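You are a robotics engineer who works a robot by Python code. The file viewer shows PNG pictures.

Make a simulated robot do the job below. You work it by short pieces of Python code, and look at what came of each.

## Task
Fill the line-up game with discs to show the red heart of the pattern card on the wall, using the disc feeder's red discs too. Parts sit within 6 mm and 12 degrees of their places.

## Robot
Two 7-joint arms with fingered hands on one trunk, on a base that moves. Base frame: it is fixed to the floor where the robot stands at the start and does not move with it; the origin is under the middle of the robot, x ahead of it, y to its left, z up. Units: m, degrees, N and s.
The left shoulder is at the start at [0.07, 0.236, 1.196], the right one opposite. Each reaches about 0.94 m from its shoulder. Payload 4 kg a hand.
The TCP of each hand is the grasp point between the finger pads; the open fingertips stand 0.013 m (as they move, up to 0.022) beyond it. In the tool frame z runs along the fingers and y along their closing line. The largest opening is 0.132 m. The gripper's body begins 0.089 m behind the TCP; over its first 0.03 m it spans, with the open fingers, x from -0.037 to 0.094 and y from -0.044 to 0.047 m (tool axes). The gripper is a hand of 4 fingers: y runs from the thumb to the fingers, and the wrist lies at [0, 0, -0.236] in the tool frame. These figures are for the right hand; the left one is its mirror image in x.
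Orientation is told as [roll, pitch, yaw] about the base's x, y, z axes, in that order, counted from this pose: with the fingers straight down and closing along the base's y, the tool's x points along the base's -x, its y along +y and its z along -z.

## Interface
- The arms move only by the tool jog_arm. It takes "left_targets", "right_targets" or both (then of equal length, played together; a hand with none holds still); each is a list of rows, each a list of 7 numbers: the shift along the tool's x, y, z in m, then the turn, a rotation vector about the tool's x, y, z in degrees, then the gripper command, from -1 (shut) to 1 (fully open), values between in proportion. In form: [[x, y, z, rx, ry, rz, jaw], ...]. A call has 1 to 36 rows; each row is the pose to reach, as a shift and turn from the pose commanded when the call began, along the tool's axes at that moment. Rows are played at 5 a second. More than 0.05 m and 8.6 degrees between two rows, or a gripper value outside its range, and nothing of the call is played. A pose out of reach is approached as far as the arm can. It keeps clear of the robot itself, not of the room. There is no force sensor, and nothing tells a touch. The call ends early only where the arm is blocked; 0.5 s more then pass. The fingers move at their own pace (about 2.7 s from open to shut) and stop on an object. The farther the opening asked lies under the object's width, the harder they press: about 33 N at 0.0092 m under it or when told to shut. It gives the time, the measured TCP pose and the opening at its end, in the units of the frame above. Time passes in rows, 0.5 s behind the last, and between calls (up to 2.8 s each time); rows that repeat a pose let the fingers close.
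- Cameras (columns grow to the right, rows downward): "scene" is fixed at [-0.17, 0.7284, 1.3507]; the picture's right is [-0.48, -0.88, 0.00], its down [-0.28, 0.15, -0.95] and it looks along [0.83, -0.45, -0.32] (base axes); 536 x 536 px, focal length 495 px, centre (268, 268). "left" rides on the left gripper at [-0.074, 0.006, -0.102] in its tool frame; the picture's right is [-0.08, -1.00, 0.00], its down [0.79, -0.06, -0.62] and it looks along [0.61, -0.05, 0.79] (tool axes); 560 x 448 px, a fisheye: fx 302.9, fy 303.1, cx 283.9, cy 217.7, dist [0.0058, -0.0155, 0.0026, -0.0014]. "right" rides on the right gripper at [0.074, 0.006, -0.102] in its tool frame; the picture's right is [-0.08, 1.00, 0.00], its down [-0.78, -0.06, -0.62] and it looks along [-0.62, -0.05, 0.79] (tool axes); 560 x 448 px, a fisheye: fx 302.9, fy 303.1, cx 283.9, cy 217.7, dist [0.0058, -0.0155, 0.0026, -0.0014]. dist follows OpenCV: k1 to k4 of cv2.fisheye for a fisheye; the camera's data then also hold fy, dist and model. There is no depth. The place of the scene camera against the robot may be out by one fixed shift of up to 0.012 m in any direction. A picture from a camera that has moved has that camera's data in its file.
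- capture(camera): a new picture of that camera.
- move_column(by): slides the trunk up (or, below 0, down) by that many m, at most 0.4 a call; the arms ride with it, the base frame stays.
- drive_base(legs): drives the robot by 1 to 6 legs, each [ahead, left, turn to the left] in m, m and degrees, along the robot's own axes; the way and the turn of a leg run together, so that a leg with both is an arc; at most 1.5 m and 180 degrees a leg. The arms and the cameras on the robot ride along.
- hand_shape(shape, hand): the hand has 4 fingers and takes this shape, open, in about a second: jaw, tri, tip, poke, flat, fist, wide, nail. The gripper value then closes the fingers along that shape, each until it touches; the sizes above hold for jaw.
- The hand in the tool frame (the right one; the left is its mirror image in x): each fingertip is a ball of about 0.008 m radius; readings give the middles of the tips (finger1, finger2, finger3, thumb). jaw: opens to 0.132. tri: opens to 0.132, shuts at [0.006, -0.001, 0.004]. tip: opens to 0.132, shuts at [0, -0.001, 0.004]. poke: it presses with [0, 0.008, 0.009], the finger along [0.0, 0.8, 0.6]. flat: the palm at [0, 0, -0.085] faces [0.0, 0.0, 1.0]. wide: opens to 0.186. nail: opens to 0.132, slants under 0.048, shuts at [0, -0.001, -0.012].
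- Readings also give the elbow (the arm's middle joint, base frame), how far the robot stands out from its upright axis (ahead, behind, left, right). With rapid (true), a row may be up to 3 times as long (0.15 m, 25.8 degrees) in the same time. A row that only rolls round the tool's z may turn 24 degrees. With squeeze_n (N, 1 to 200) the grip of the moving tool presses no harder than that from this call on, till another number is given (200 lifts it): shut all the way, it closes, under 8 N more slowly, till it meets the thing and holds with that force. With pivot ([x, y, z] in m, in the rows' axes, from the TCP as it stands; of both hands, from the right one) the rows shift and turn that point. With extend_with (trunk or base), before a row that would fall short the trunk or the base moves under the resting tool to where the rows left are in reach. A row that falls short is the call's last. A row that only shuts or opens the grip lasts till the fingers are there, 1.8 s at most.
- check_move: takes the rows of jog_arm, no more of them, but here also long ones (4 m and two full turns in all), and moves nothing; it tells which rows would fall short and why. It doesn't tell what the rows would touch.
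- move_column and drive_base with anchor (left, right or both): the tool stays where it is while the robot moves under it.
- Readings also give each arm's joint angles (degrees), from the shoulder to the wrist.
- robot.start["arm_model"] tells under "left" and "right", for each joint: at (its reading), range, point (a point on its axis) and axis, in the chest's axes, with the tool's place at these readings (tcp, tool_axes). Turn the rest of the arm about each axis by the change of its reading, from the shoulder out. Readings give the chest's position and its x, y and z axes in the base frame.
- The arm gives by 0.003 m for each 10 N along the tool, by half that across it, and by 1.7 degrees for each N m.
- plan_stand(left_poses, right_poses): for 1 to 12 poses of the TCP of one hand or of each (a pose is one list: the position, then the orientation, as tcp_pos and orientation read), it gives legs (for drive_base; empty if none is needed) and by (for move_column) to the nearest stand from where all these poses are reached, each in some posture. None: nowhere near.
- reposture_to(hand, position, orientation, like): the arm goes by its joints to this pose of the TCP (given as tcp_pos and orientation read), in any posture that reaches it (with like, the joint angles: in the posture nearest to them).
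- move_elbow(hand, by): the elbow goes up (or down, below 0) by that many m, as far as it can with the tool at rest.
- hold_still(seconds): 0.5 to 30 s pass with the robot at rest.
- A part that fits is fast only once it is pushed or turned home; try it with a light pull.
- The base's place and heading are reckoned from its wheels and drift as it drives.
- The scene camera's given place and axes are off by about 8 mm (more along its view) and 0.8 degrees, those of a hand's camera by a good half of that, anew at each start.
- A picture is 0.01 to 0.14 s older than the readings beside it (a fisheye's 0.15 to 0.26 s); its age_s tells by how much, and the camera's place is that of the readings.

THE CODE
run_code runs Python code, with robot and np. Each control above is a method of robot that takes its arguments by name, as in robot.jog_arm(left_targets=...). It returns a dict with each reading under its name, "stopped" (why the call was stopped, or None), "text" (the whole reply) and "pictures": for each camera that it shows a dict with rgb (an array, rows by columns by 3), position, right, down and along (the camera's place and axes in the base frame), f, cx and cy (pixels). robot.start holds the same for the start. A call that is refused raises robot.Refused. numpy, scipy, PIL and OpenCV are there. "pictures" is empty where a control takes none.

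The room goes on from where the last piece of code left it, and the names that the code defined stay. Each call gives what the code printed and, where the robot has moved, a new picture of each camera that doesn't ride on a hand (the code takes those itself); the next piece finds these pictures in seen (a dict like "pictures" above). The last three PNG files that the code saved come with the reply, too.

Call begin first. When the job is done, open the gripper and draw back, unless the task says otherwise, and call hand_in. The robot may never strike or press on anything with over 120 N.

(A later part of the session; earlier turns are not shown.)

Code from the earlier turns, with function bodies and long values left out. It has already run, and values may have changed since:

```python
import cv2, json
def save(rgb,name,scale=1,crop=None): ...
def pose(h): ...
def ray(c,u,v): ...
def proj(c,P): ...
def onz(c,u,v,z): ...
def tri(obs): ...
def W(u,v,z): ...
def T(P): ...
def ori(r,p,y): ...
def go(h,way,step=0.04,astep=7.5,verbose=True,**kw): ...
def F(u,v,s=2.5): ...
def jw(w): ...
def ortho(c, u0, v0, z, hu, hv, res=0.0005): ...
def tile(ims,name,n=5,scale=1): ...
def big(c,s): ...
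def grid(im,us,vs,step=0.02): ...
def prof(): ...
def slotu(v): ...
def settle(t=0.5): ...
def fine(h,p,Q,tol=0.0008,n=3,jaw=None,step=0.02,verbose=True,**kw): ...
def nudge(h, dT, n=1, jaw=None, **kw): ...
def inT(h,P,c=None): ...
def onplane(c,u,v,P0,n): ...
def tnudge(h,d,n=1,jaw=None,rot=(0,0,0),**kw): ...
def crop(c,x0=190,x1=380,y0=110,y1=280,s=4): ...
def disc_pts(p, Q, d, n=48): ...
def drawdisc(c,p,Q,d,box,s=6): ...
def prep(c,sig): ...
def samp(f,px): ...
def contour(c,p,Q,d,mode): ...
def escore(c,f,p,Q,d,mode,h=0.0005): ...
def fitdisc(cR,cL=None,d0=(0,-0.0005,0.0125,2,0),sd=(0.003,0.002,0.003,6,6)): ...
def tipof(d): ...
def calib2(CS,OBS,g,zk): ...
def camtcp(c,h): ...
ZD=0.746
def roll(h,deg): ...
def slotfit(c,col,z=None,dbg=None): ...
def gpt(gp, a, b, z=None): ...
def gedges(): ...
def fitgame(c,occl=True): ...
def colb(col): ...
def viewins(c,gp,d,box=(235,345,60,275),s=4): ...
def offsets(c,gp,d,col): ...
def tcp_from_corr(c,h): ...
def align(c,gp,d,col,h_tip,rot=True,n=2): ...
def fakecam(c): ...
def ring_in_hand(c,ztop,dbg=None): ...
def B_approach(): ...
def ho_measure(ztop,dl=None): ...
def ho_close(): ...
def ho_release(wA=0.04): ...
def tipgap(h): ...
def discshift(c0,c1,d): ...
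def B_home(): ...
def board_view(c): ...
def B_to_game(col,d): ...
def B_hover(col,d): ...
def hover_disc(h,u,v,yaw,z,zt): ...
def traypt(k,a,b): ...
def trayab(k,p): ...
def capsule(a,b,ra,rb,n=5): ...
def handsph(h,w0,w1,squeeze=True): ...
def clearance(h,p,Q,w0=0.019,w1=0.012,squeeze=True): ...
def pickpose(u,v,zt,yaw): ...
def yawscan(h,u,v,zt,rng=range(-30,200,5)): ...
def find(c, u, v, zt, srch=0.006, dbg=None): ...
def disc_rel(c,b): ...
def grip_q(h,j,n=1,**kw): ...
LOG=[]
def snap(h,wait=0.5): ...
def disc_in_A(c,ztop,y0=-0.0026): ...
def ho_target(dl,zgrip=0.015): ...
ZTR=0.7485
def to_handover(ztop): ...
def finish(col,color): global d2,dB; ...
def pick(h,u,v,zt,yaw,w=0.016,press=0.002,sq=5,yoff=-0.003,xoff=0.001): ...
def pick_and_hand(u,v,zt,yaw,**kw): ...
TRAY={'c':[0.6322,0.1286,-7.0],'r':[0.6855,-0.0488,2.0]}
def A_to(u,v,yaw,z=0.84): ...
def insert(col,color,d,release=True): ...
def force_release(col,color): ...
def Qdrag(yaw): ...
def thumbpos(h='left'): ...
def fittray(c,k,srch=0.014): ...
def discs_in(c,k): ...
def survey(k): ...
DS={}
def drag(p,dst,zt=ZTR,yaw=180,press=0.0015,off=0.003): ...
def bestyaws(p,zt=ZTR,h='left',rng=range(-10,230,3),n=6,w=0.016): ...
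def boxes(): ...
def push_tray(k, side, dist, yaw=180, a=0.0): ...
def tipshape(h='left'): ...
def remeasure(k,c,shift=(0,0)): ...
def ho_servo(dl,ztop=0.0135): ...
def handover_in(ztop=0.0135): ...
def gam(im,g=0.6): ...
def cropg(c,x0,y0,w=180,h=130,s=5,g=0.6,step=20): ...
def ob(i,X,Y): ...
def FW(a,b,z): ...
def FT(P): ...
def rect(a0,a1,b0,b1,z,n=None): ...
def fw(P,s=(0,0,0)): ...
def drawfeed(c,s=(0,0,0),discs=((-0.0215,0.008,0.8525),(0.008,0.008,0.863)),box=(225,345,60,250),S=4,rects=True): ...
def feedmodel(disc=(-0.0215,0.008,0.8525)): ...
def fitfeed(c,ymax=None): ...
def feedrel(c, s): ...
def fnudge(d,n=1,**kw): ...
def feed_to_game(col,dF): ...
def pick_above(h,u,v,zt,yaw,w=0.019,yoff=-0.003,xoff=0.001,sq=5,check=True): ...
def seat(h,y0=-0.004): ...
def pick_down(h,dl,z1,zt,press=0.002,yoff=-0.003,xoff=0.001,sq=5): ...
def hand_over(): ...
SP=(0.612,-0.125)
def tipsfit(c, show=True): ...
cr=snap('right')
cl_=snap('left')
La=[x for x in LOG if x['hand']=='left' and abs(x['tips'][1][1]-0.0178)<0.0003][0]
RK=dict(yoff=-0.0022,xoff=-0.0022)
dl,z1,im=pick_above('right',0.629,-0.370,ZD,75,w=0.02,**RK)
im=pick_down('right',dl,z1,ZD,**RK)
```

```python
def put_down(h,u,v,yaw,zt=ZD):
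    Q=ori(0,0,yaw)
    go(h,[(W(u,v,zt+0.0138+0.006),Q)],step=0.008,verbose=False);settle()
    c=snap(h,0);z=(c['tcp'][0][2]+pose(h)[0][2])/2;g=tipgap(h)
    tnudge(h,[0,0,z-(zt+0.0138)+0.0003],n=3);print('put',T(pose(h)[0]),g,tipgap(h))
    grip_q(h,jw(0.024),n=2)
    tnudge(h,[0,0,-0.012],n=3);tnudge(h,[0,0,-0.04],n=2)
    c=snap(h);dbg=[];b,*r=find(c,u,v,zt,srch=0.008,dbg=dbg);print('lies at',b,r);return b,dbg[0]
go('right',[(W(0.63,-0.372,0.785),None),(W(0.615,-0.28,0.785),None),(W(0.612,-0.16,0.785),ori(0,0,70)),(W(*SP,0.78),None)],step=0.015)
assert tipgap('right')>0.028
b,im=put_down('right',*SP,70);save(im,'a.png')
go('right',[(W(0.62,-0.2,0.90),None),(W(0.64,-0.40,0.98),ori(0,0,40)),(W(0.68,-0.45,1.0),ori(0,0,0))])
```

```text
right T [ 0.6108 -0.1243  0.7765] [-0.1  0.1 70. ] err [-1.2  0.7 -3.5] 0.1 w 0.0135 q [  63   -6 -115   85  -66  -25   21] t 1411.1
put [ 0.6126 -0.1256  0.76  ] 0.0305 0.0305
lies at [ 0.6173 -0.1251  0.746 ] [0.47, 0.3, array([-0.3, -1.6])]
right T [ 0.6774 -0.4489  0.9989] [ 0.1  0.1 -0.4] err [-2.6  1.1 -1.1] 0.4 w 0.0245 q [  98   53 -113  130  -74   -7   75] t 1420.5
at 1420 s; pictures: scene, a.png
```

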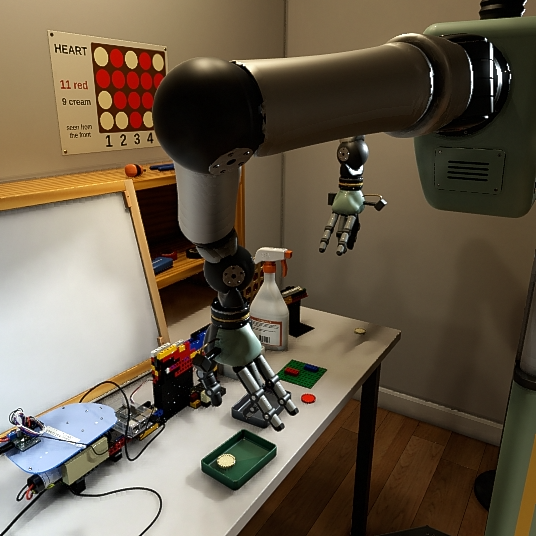

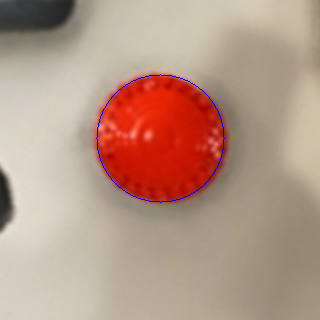

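```python
go('left',[(W(0.62,-0.06,0.86),ori(0,0,75),jw(0.044))],verbose=False)
dl,z1,im0=pick_above('left',0.617,-0.125,ZD,70,w=0.0195)
assert abs(dl[0]-0.001)<0.003 and abs(dl[1]+0.003)<0.003
im=pick_down('left',dl,z1,ZD);save(im,'a.png',0.7)
```

```text
clearance (0.0202, 'trayr', 'thumb')
far [ 0.6182 -0.123   0.746 ] [0.44, 0.34, array([0.7, 1.5])]
near [ 0.619  -0.1235  0.746 ] [0.43, 0.39, array([0.5, 1.7])] in tool [ 0.0003 -0.0028  0.0352]
above [ 0.0018 -0.0037  0.0221] 39.7 z 0.7649 w 0.0209 [[-0.0004, 0.0165, 0.0043], [-0.0006, -0.0204, 0.0031]]
down z 0.759 0.7582 w 0.0195 [ 0.0023 -0.0022  0.017 ]
closed 0.030600000000000002
seat [ 0.0013 -0.0015  0.0168] 36.3 gap 0.0306 finger rel 0.0175 thumb rel -0.0131
seat [ 0.0013 -0.0015  0.0168] 36.8 gap 0.0306 finger rel 0.0175 thumb rel -0.0131
at 1436 s; pictures: scene, a.png
```

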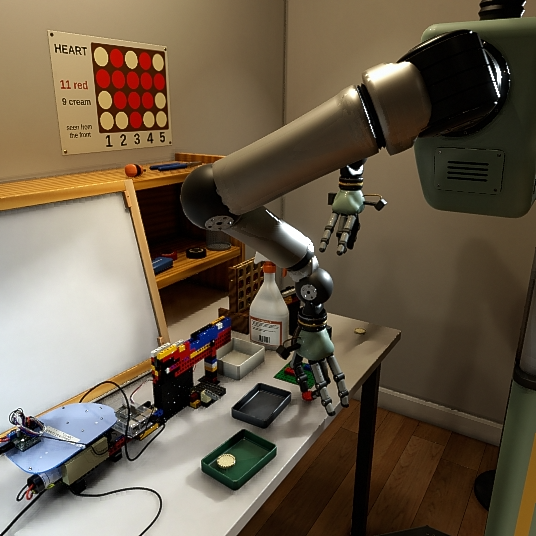

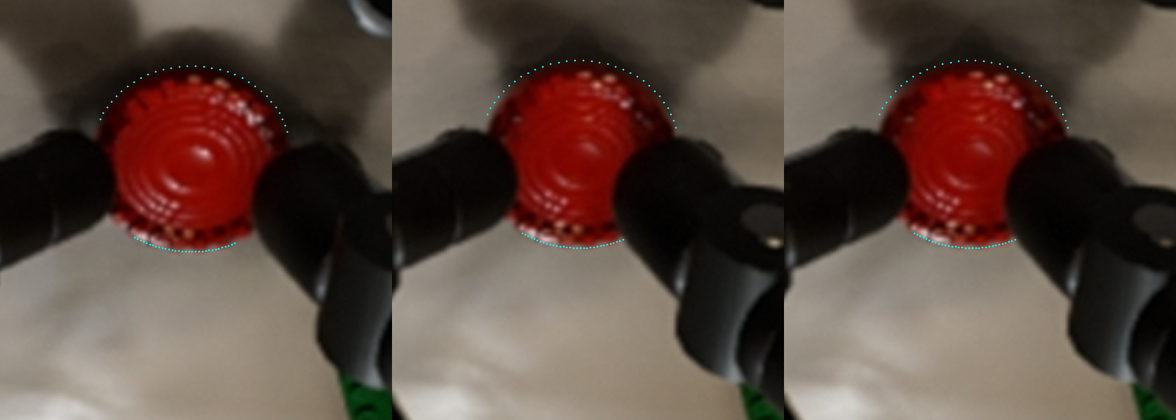

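```python
hand_over()
```

```text
left T [ 0.6613 -0.1104  0.8916] [-0.2 45.2 89.7] err [ 1.3 -2.3 -0.2] 0.3 w 0.0121 q [  62   61 -108  116  -23    4  -50] t 1441.1
right T [ 0.6622 -0.1533  0.9129] [-44.7   0.  179.8] err [ 2.2 -1.5  1.1] 0.4 w 0.0187 q [  70   36 -115  114  -18  -10 -122] t 1446.9
in A [ 0.0023 -0.0016  0.0168] pred in B [-0.002   0.0035  0.045 ] fit [-0.0018  0.0008  0.045   0.8549  1.7758] 53
in A [ 0.0023 -0.0016  0.0168] pred in B [-0.002   0.0036  0.0451] fit [-0.0016  0.0009  0.0455 -0.0514  1.5273] 56
in A [ 0.0023 -0.0016  0.0168] pred in B [0.0018 0.0034 0.0261] fit [0.0009 0.0016 0.0257 0.5191 1.0731] 58
in A [ 0.0023 -0.0016  0.0168] pred in B [0.0018 0.0033 0.0262] fit [0.0011 0.0016 0.026  0.3147 1.0277] 60
in A [ 0.0023 -0.0016  0.0168] pred in B [0.0005 0.0044 0.0139] fit [ 0.0006  0.0023  0.014  -0.7224  1.5485] 59
in A [ 0.0023 -0.0016  0.0168] pred in B [0.0017 0.0025 0.0139] fit [ 0.0011  0.0012  0.0138 -0.4506  1.8937] 57
in A [ 0.0023 -0.0016  0.0168] pred in B [0.0013 0.0029 0.0143] fit [ 0.0007  0.0016  0.0142 -1.2747  1.534 ] 55
grip -1 0.0021 [[0.0229, 0.0841, 0.0014], [0.0005, 0.0092, 0.005], [-0.0232, 0.0891, -0.001], [-0.0002, -0.0111, 0.0029]] None
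B width 0.0021 A width 0.0122
0.0203
at 1456 s; pictures: scene, b.png
```

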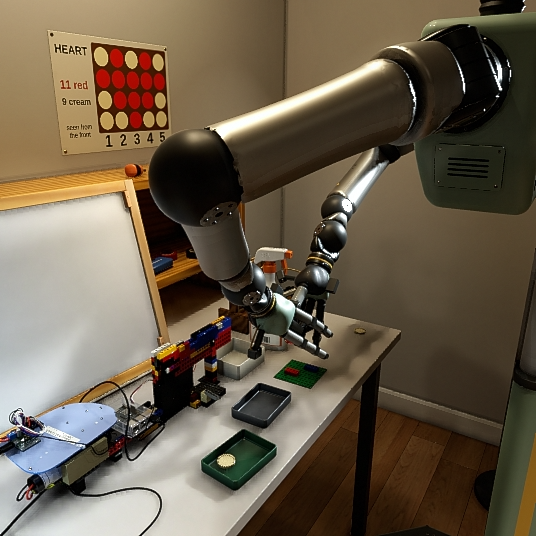

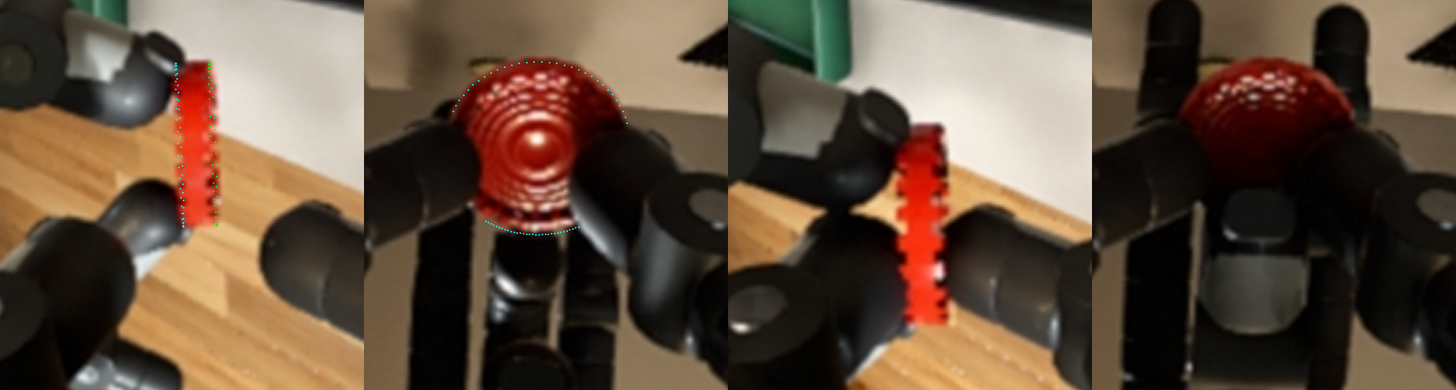

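```python
ok=finish(4,'r')
```

```text
grip -0.394 0.0402 [[-0.0235, 0.0994, -0.0085], [-0.001, 0.0282, 0.0049], [0.0231, 0.0977, -0.0072], [0.0001, -0.0301, 0.0038]] None
held [0.0006 0.0005 0.0145 0.0342 0.0619] 75 [0.0009 0.0007] 0.0017
refit [0.0001 0.     0.0149 1.8203 0.0947] 49 tip [ 0.0001 -0.0005  0.0309]
right T [ 0.9463 -0.4599  0.975 ] [  0.   0. -91.] err [-3.3 -0.5  2.5] 0.0 w 0.0016 q [  95   24 -120   62  -67   17  131] t 1471.2
hover [ 0.9512 -0.4231 -1.0272] [-3.2 -0.2 18. ] [-1.9  0. ]
above [-0.1  1.   4.4] [-0.1 -0. ]
above [ 0.3 -0.4  2.7] [-0. -0.]
tip in [-0.5  0.5 -5.5] (0.94, 0.0, 0.0)
in [ -0.6  -0.4 -10.2] [-0.1 -0.1] shift (0.92, 0.0, 0.0)
{1: ['c', 'c', 'r'], 2: ['c', 'r', 'r'], 3: ['r', 'r', 'r'], 4: ['c', 'r', 'r', 'r'], 5: ['c', 'c', 'r', 'c']}
at 1484 s; pictures: scene, b.png, c.png
```

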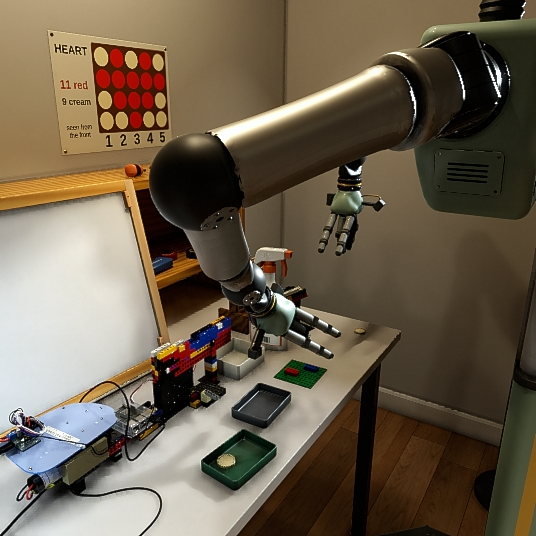

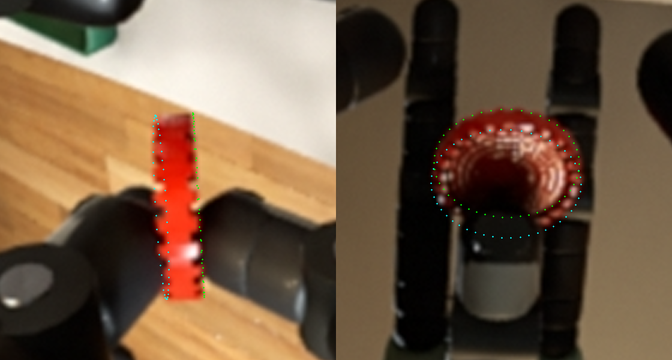

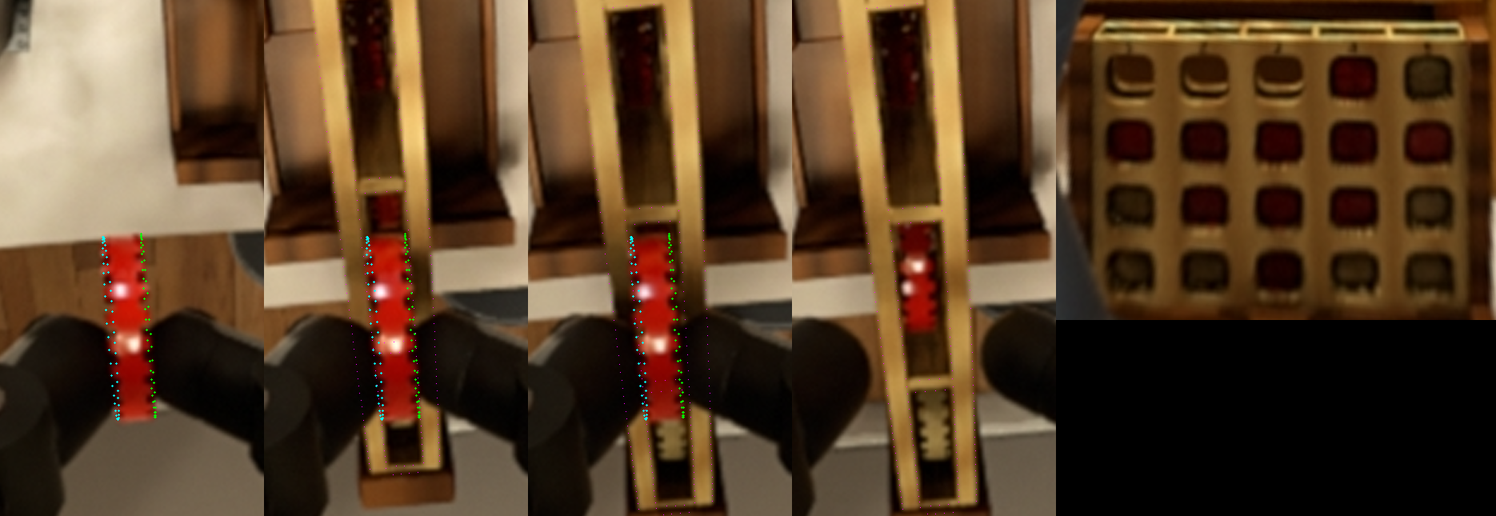

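```python
im=survey('c');save(im,'a.png',1.5);print(TRAY)
for p in DS['c']:
    for w in (0.016,0.019): print(w,bestyaws(p,n=8,w=w))
```

```text
tray c [ 0.6327  0.1183 -7.7218] 0.81
0 [0.6512 0.134  0.7485] [16.2 18. ]
{'c': [np.float64(0.6327166175794297), np.float64(0.11834181387575732), np.float64(-7.721809703500801)], 'r': [np.float64(0.6837039730843997), np.float64(-0.043221223734700186), np.float64(1.8492907671731948)]}
0.016 [(20, 0.0032, 'trayc', 'finger'), (23, 0.003, 'trayc', 'thumb'), (17, 0.0027, 'trayc', 'finger'), (26, 0.0022, 'trayc', 'thumb'), (14, 0.0021, 'trayc', 'finger'), (11, 0.0017, 'trayc', 'finger'), (8, 0.0014, 'trayc', 'finger'), (29, 0.0014, 'trayc', 'thumb')]
0.019 [(23, 0.0023, 'trayc', 'thumb'), (20, 0.0022, 'trayc', 'finger'), (17, 0.0016, 'trayc', 'finger'), (26, 0.0015, 'trayc', 'thumb'), (14, 0.0011, 'trayc', 'finger'), (11, 0.0007, 'trayc', 'finger'), (29, 0.0007, 'trayc', 'thumb'), (188, 0.0006, 'trayc', 'idle')]
at 1490 s; pictures: scene, a.png
```

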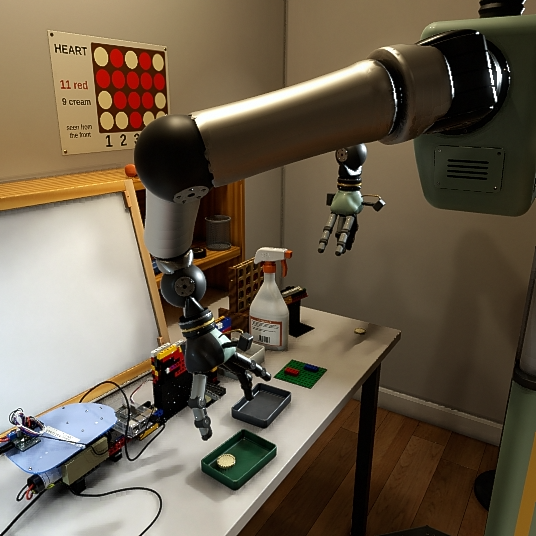

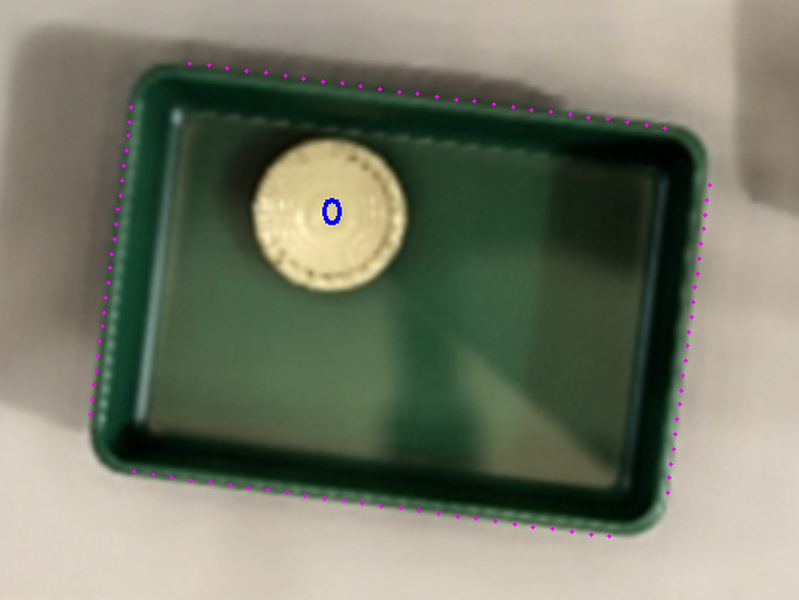

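```python
go('left',[(W(0.645,0.13,0.86),ori(0,0,140),jw(0.044)),(W(0.645,0.13,0.85),ori(0,0,80)),(W(0.651,0.134,0.84),ori(0,0,21))],verbose=False)
dl,z1,im0=pick_above('left',0.6512,0.134,ZTR,21,w=0.018);save(im0,'a.png')
```

```text
clearance (0.0027, 'trayc', 'finger')
far [0.6519 0.1327 0.7485] [0.46, 0.26, array([1.3, 1.1])]
near [0.6507 0.1333 0.7485] [0.47, 0.31, array([-0.3,  0.2])] in tool [ 0.0005 -0.0038  0.0351]
above [ 0.0005 -0.003   0.022 ] 25.8 z 0.7672 w 0.017 [[-0.0005, 0.0168, 0.0053], [0.0002, -0.0188, 0.0041]]
at 1501 s; pictures: scene, a.png
```

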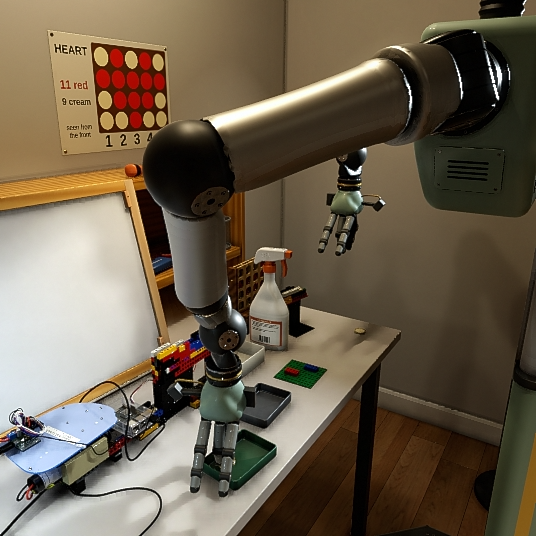

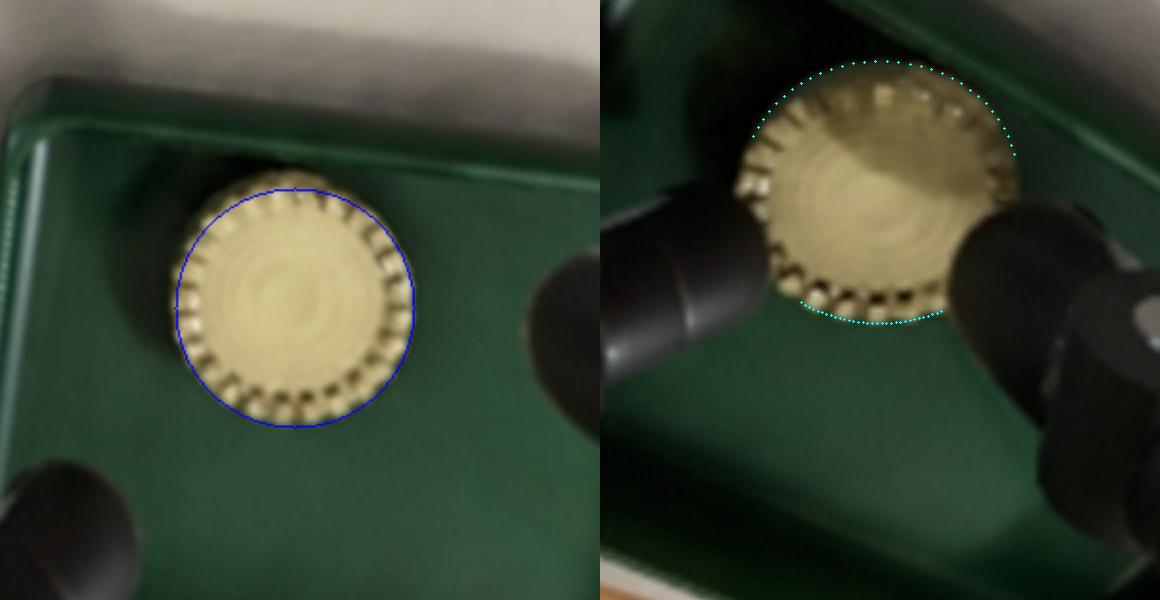

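```python
im=pick_down('left',dl,z1,ZTR,yoff=-0.0035);save(im,'a.png',0.7)
```

```text
down z 0.7627 0.7618 w 0.0178 [ 0.0023 -0.003   0.017 ]
closed 0.0316
seat [ 0.0008 -0.0035  0.0168] 26.9 gap 0.0308 finger rel 0.0175 thumb rel -0.0133
seat [ 0.0008 -0.0035  0.0168] 27.0 gap 0.0308 finger rel 0.0175 thumb rel -0.0133
at 1508 s; pictures: scene, a.png
```

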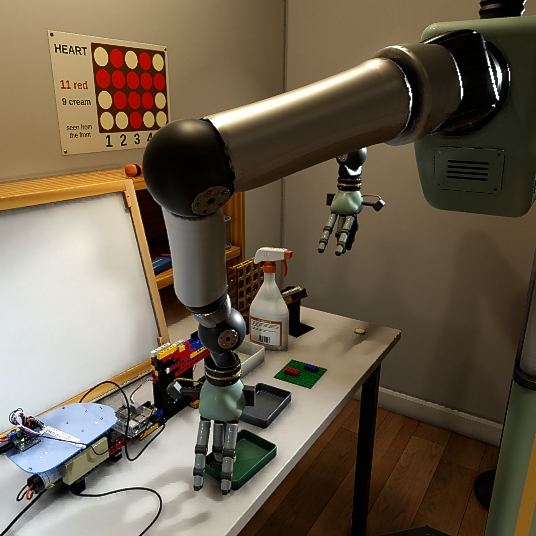

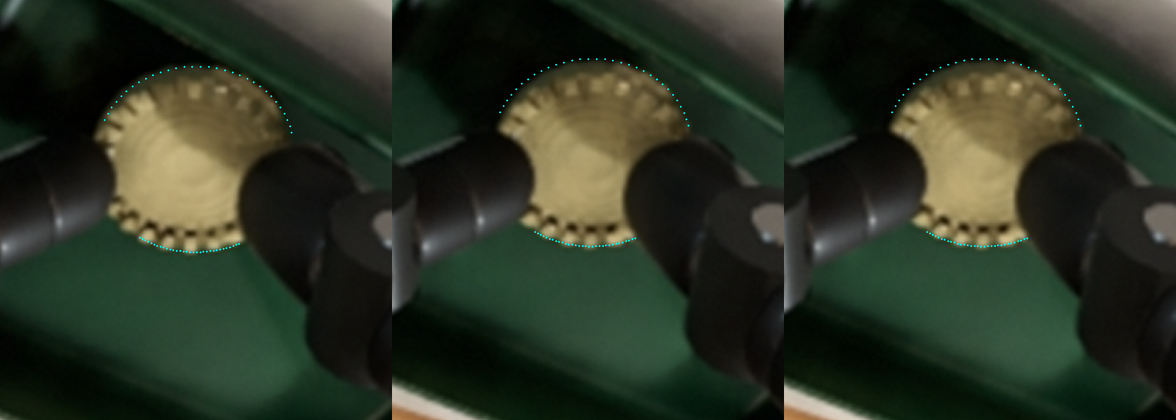

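```python
nudge('left',[-0.003,0,0.025],n=5)
dl,im=seat('left');assert abs(dl[0]-0.0005)<0.002 and tipgap('left')>0.028
hand_over()
```

```text
seat [ 0.001  -0.0037  0.0168] 29.7 gap 0.0308 finger rel 0.0177 thumb rel -0.0131
left T [ 0.6598 -0.1075  0.8916] [ 0.2 44.9 89.8] err [-0.2  0.6 -0.2] 0.4 w 0.0086 q [  59   61 -104  115  -26    4  -50] t 1514.9
right T [ 0.6554 -0.1521  0.9114] [-44.9  -0.1 179.7] err [-4.6 -0.2 -0.4] 0.3 w 0.0156 q [  73   35 -119  116  -16  -11 -120] t 1520.3
in A [ 0.0028 -0.0033  0.0168] pred in B [0.0066 0.0004 0.0413] fit [ 0.0071 -0.0007  0.042  -0.8598 -0.3688] 47
in A [ 0.0028 -0.0033  0.0168] pred in B [0.0065 0.0005 0.0414] fit [ 0.007  -0.0007  0.0422 -0.9981 -0.1893] 47
in A [ 0.0028 -0.0033  0.0168] pred in B [-0.0001  0.0017  0.0274] fit [-0.0004  0.0019  0.0275 -0.9484  0.561 ] 50
in A [ 0.0028 -0.0033  0.0168] pred in B [0.001  0.003  0.0278] fit [0.0014 0.0017 0.0282 0.0649 0.1371] 48
in A [ 0.0028 -0.0033  0.0168] pred in B [0.001  0.0031 0.0277] fit [ 0.0015  0.002   0.028  -1.1379  0.6827] 47
in A [ 0.0028 -0.0033  0.0168] pred in B [0.0011 0.0015 0.015 ] fit [ 0.0012  0.002   0.0154 -1.9783  0.1312] 48
grip -1 0.0018 [[0.0229, 0.0968, -0.0073], [-0.0003, 0.0089, 0.006], [-0.0231, 0.0965, -0.0066], [-0.0002, -0.0097, 0.0037]] None
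B width 0.0021 A width 0.0086
0.0186
at 1527 s; pictures: scene, b.png
```

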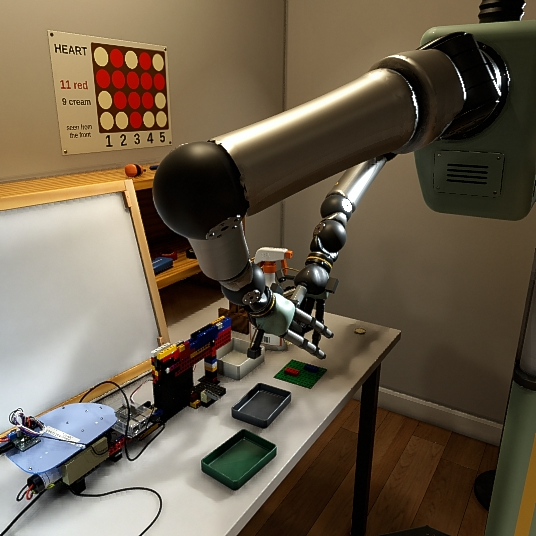

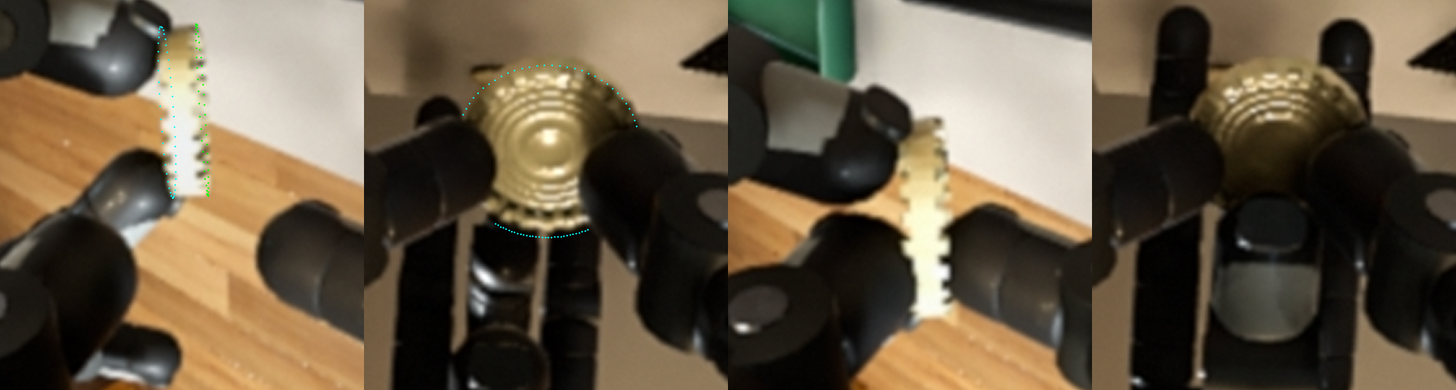

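```python
settle(0.8)
ok=finish(3,'c')
```

```text
grip -0.394 0.0403 [[-0.0232, 0.1027, -0.0129], [0.0, 0.0275, 0.0052], [0.0225, 0.1021, -0.0112], [0.0001, -0.0302, 0.0043]] None
held [ 0.0007  0.0011  0.0158  2.4652 -1.2633] 64 [ 0.0001 -0.    ] 0.0014
refit [ 0.0005  0.0005  0.016   4.868  -1.1722] 51 tip [ 0.0005 -0.0009  0.032 ]
right T [ 0.9519 -0.4228  0.9731] [  0.3  -0.2 -91.1] err [ 1.6 -0.1 -0.7] 0.0 w 0.0015 q [  92   19 -117   58  -68   15  132] t 1541.8
hover [ 0.9508 -0.4223 -0.9364] [ 1.3  0.2 13.9] [-4.7  1.1]
above [-1.6  1.7  4.4] [-0.1  0.1]
above [-0.4 -0.5  3.9] [-0.2  0.1]
tip in [ 1.6  1.4 -4.2] (0.89, -0.5, 0.0)
in [-0.8 -0.4 -8.6] [-0.3  0.2] shift (0.95, 0.0, 0.0)
{1: ['c', 'c', 'r'], 2: ['c', 'r', 'r'], 3: ['r', 'r', 'r', 'c'], 4: ['c', 'r', 'r', 'r'], 5: ['c', 'c', 'r', 'c']}
at 1556 s; pictures: scene, b.png, c.png
```

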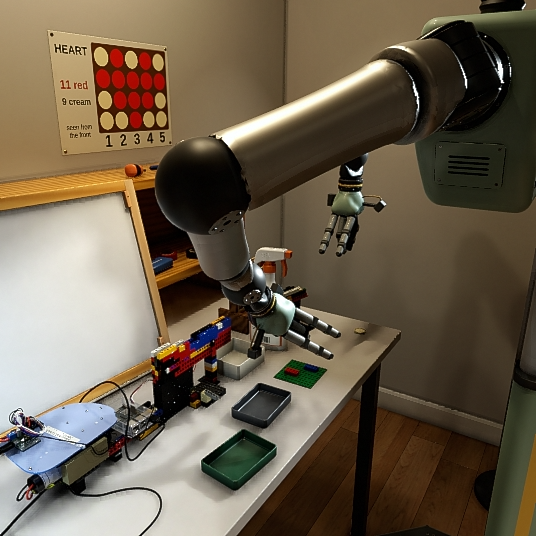

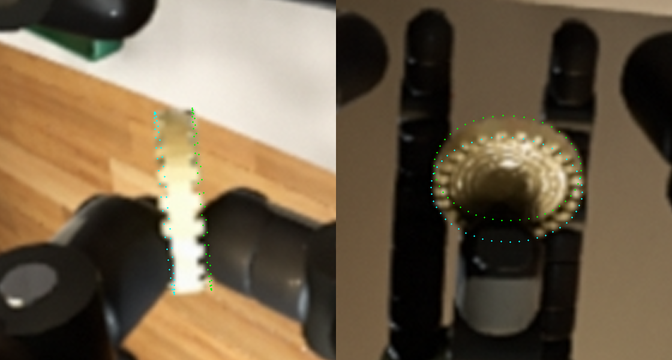

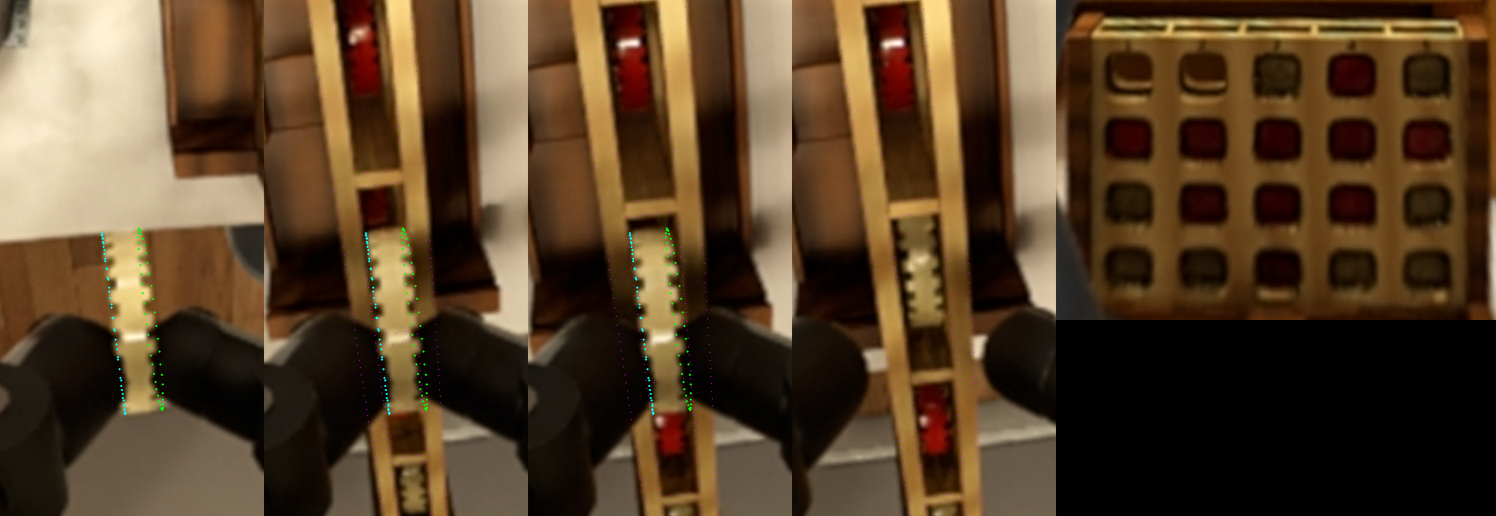

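```python
go('left',[(W(0.655,-0.03,0.88),ori(0,0,90),jw(0.044)),(W(0.63,0.15,0.92),ori(0,0,90))],verbose=False)
BS=[]
go('right',[(W(0.80,-0.52,1.04),ori(0,0,0),jw(0.08)),(W(0.96,-0.52,1.04),ori(0,0,0))]);BS.append(snap('right'))
go('right',[(W(0.96,-0.62,1.03),ori(0,0,35))]);BS.append(snap('right'))
go('right',[(W(0.97,-0.64,0.99),ori(0,0,70))]);BS.append(snap('right'))
tile([gam(np.rot90(c['rgb'],2),0.7) for c in BS],'a.png',2,1.6)
```

```text
right T [ 0.9587 -0.5211  1.0443] [ 0.2 -0.2  0. ] err [-1.3 -1.1  4.3] 0.3 w 0.0786 q [ 100   27 -122   58  -71   22   32] t 1561.4
right T [ 0.9579 -0.6205  1.0318] [-0.2  0.1 34.9] err [-2.1 -0.5  1.8] 0.2 w 0.0786 q [ 100   30 -131   50  -67   29  -14] t 1563.4
right T [ 0.9665 -0.6398  0.9882] [ 0.2  0.1 69.8] err [-3.5  0.2 -1.8] 0.3 w 0.0786 q [  92   26 -133   36  -64   34  -53] t 1565.9
at 1566 s; pictures: scene, a.png
```

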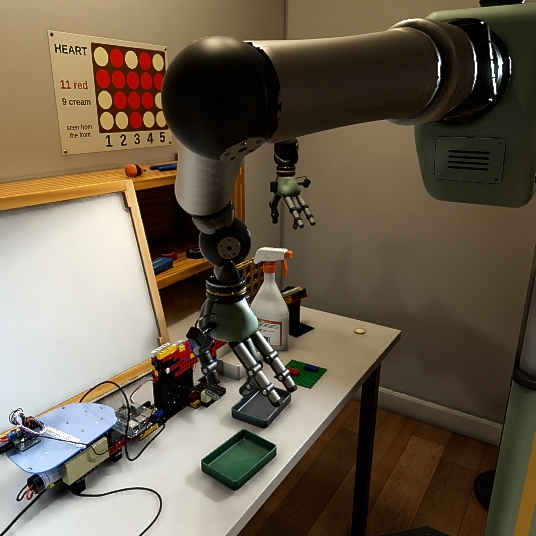

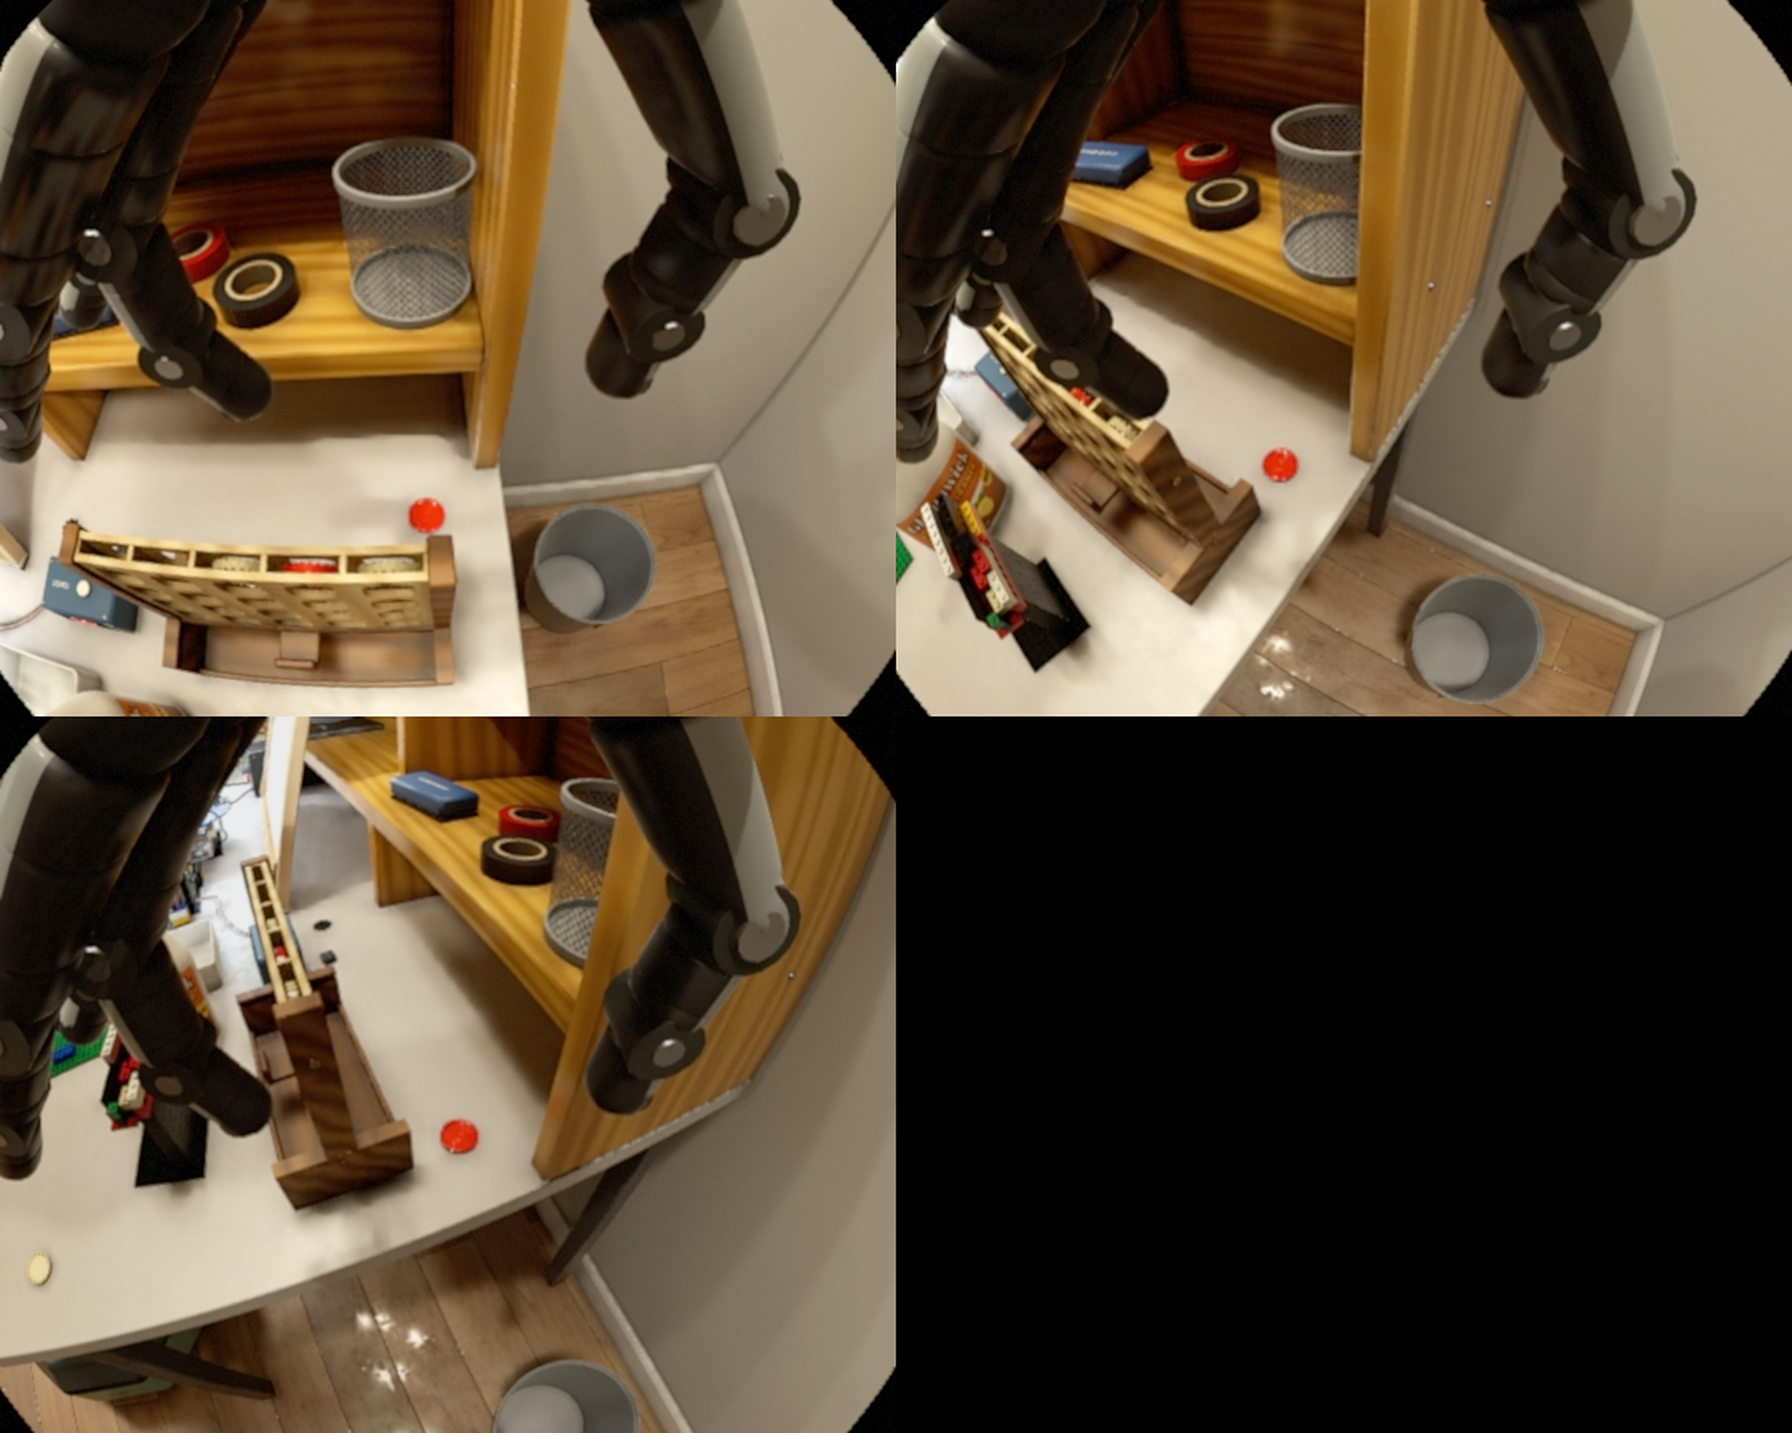

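```python
TO=[(0,0),(896,0),(0,716.8)]
def ob2(i,X,Y): return (BS[i],*F(X-TO[i][0],Y-TO[i][1],1.6))
feat={'disc':[(0,427,515),(1,1280,465),(2,459,1135)],
'panelFL':[(0,476,468),(1,1351,456),(2,533,1162)],
'panelFR':[(0,497,466),(1,1370,461),(2,549,1178)],
'basebackR_top':[(1,1255,487),(2,410,1132)],
'basebackL_top':[(2,333,967)],
'postTopBackR':[(0,452,536),(1,1167,429),(2,323,1003)],
'postTopFrontR':[(0,455,584),(1,1141,460),(2,277,1017)],
'divider':[(0,83,460),(2,380,906)],
'cupbottomfront':[(0,410,327),(1,1320,283)],
}
for k,v in feat.items():
    if len(v)>1: P,r=tri([ob2(*x) for x in v]);print(k,T(P),r)
    else: print(k,T(onz(*ob2(*v[0]),0.785)))
def linex(a,b,pts):
    o,d1=ray(*ob2(*a));_,d2=ray(*ob2(*b));n=np.cross(d1,d2)
    return [T(onplane(*ob2(*p),o,n)) for p in pts]
print('shelf top front',linex((0,478,352),(0,60,372),[(2,575,1003),(2,400,828),(1,1350,335),(1,1100,228)]))
print('shelf bottom front',linex((0,478,371),(0,60,390),[(2,568,1035),(2,400,848),(1,1350,368),(1,1100,238)]))
print('panel left front edge',linex((0,476,468),(0,520,0),[(1,1357,300),(1,1366,20)]))
print('panel right front edge',linex((0,497,466),(0,568,0),[(1,1388,300),(1,1410,20)]))
im,us,vs=ortho(BS[2],1.04,-0.47,0.74,0.16,0.16,0.0004);im2,us,vs=ortho(BS[0],1.04,-0.47,0.74,0.16,0.16,0.0004)
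tile([grid(gam(im),us,vs),grid(gam(im2),us,vs)],'a.png',2)
save(gam(np.rot90(BS[2]['rgb'],2))[:300,150:420],'b.png',4)
```

```text
disc [ 1.0429 -0.5196  0.7416] [0.0001, 0.0001, 0.0002]
panelFL [ 1.0859 -0.5672  0.7383] [0.0006, 0.0017, 0.0011]
panelFR [ 1.0878 -0.5859  0.7405] [0.0018, 0.0006, 0.0023]
basebackR_top [ 0.9965 -0.5344  0.7974] [0.0003, 0.0003]
basebackL_top [ 1.0019 -0.3157  0.785 ]
postTopBackR [ 0.9595 -0.5282  0.925 ] [0.0004, 0.0009, 0.0006]
postTopFrontR [ 0.9375 -0.5279  0.9251] [0.0006, 0.0018, 0.0012]
divider [ 1.1092 -0.1385  0.7332] [0.0006, 0.0006]
cupbottomfront [ 1.1228 -0.5153  0.8883] [0.0001, 0.0001]
shelf top front [array([ 1.4759, -0.181 ,  0.4548]), array([ 1.1916, -0.0079,  0.7911]), array([ 0.9757, -0.6176,  1.028 ]), array([ 0.9638, -0.5355,  1.0439])]
shelf bottom front [array([ 1.1054, -0.5455,  0.8569]), array([ 1.1323, -0.1689,  0.8295]), array([ 0.9386, -0.637 ,  1.0667]), array([ 1.0161, -0.4328,  0.972 ])]
panel left front edge [array([ 1.0851, -0.5647,  0.9257]), array([ 1.085 , -0.563 ,  1.0844])]
panel right front edge [array([ 1.0856, -0.5839,  0.9348]), array([ 1.0847, -0.582 ,  1.0872])]
at 1566 s; pictures: a.png, b.png
```

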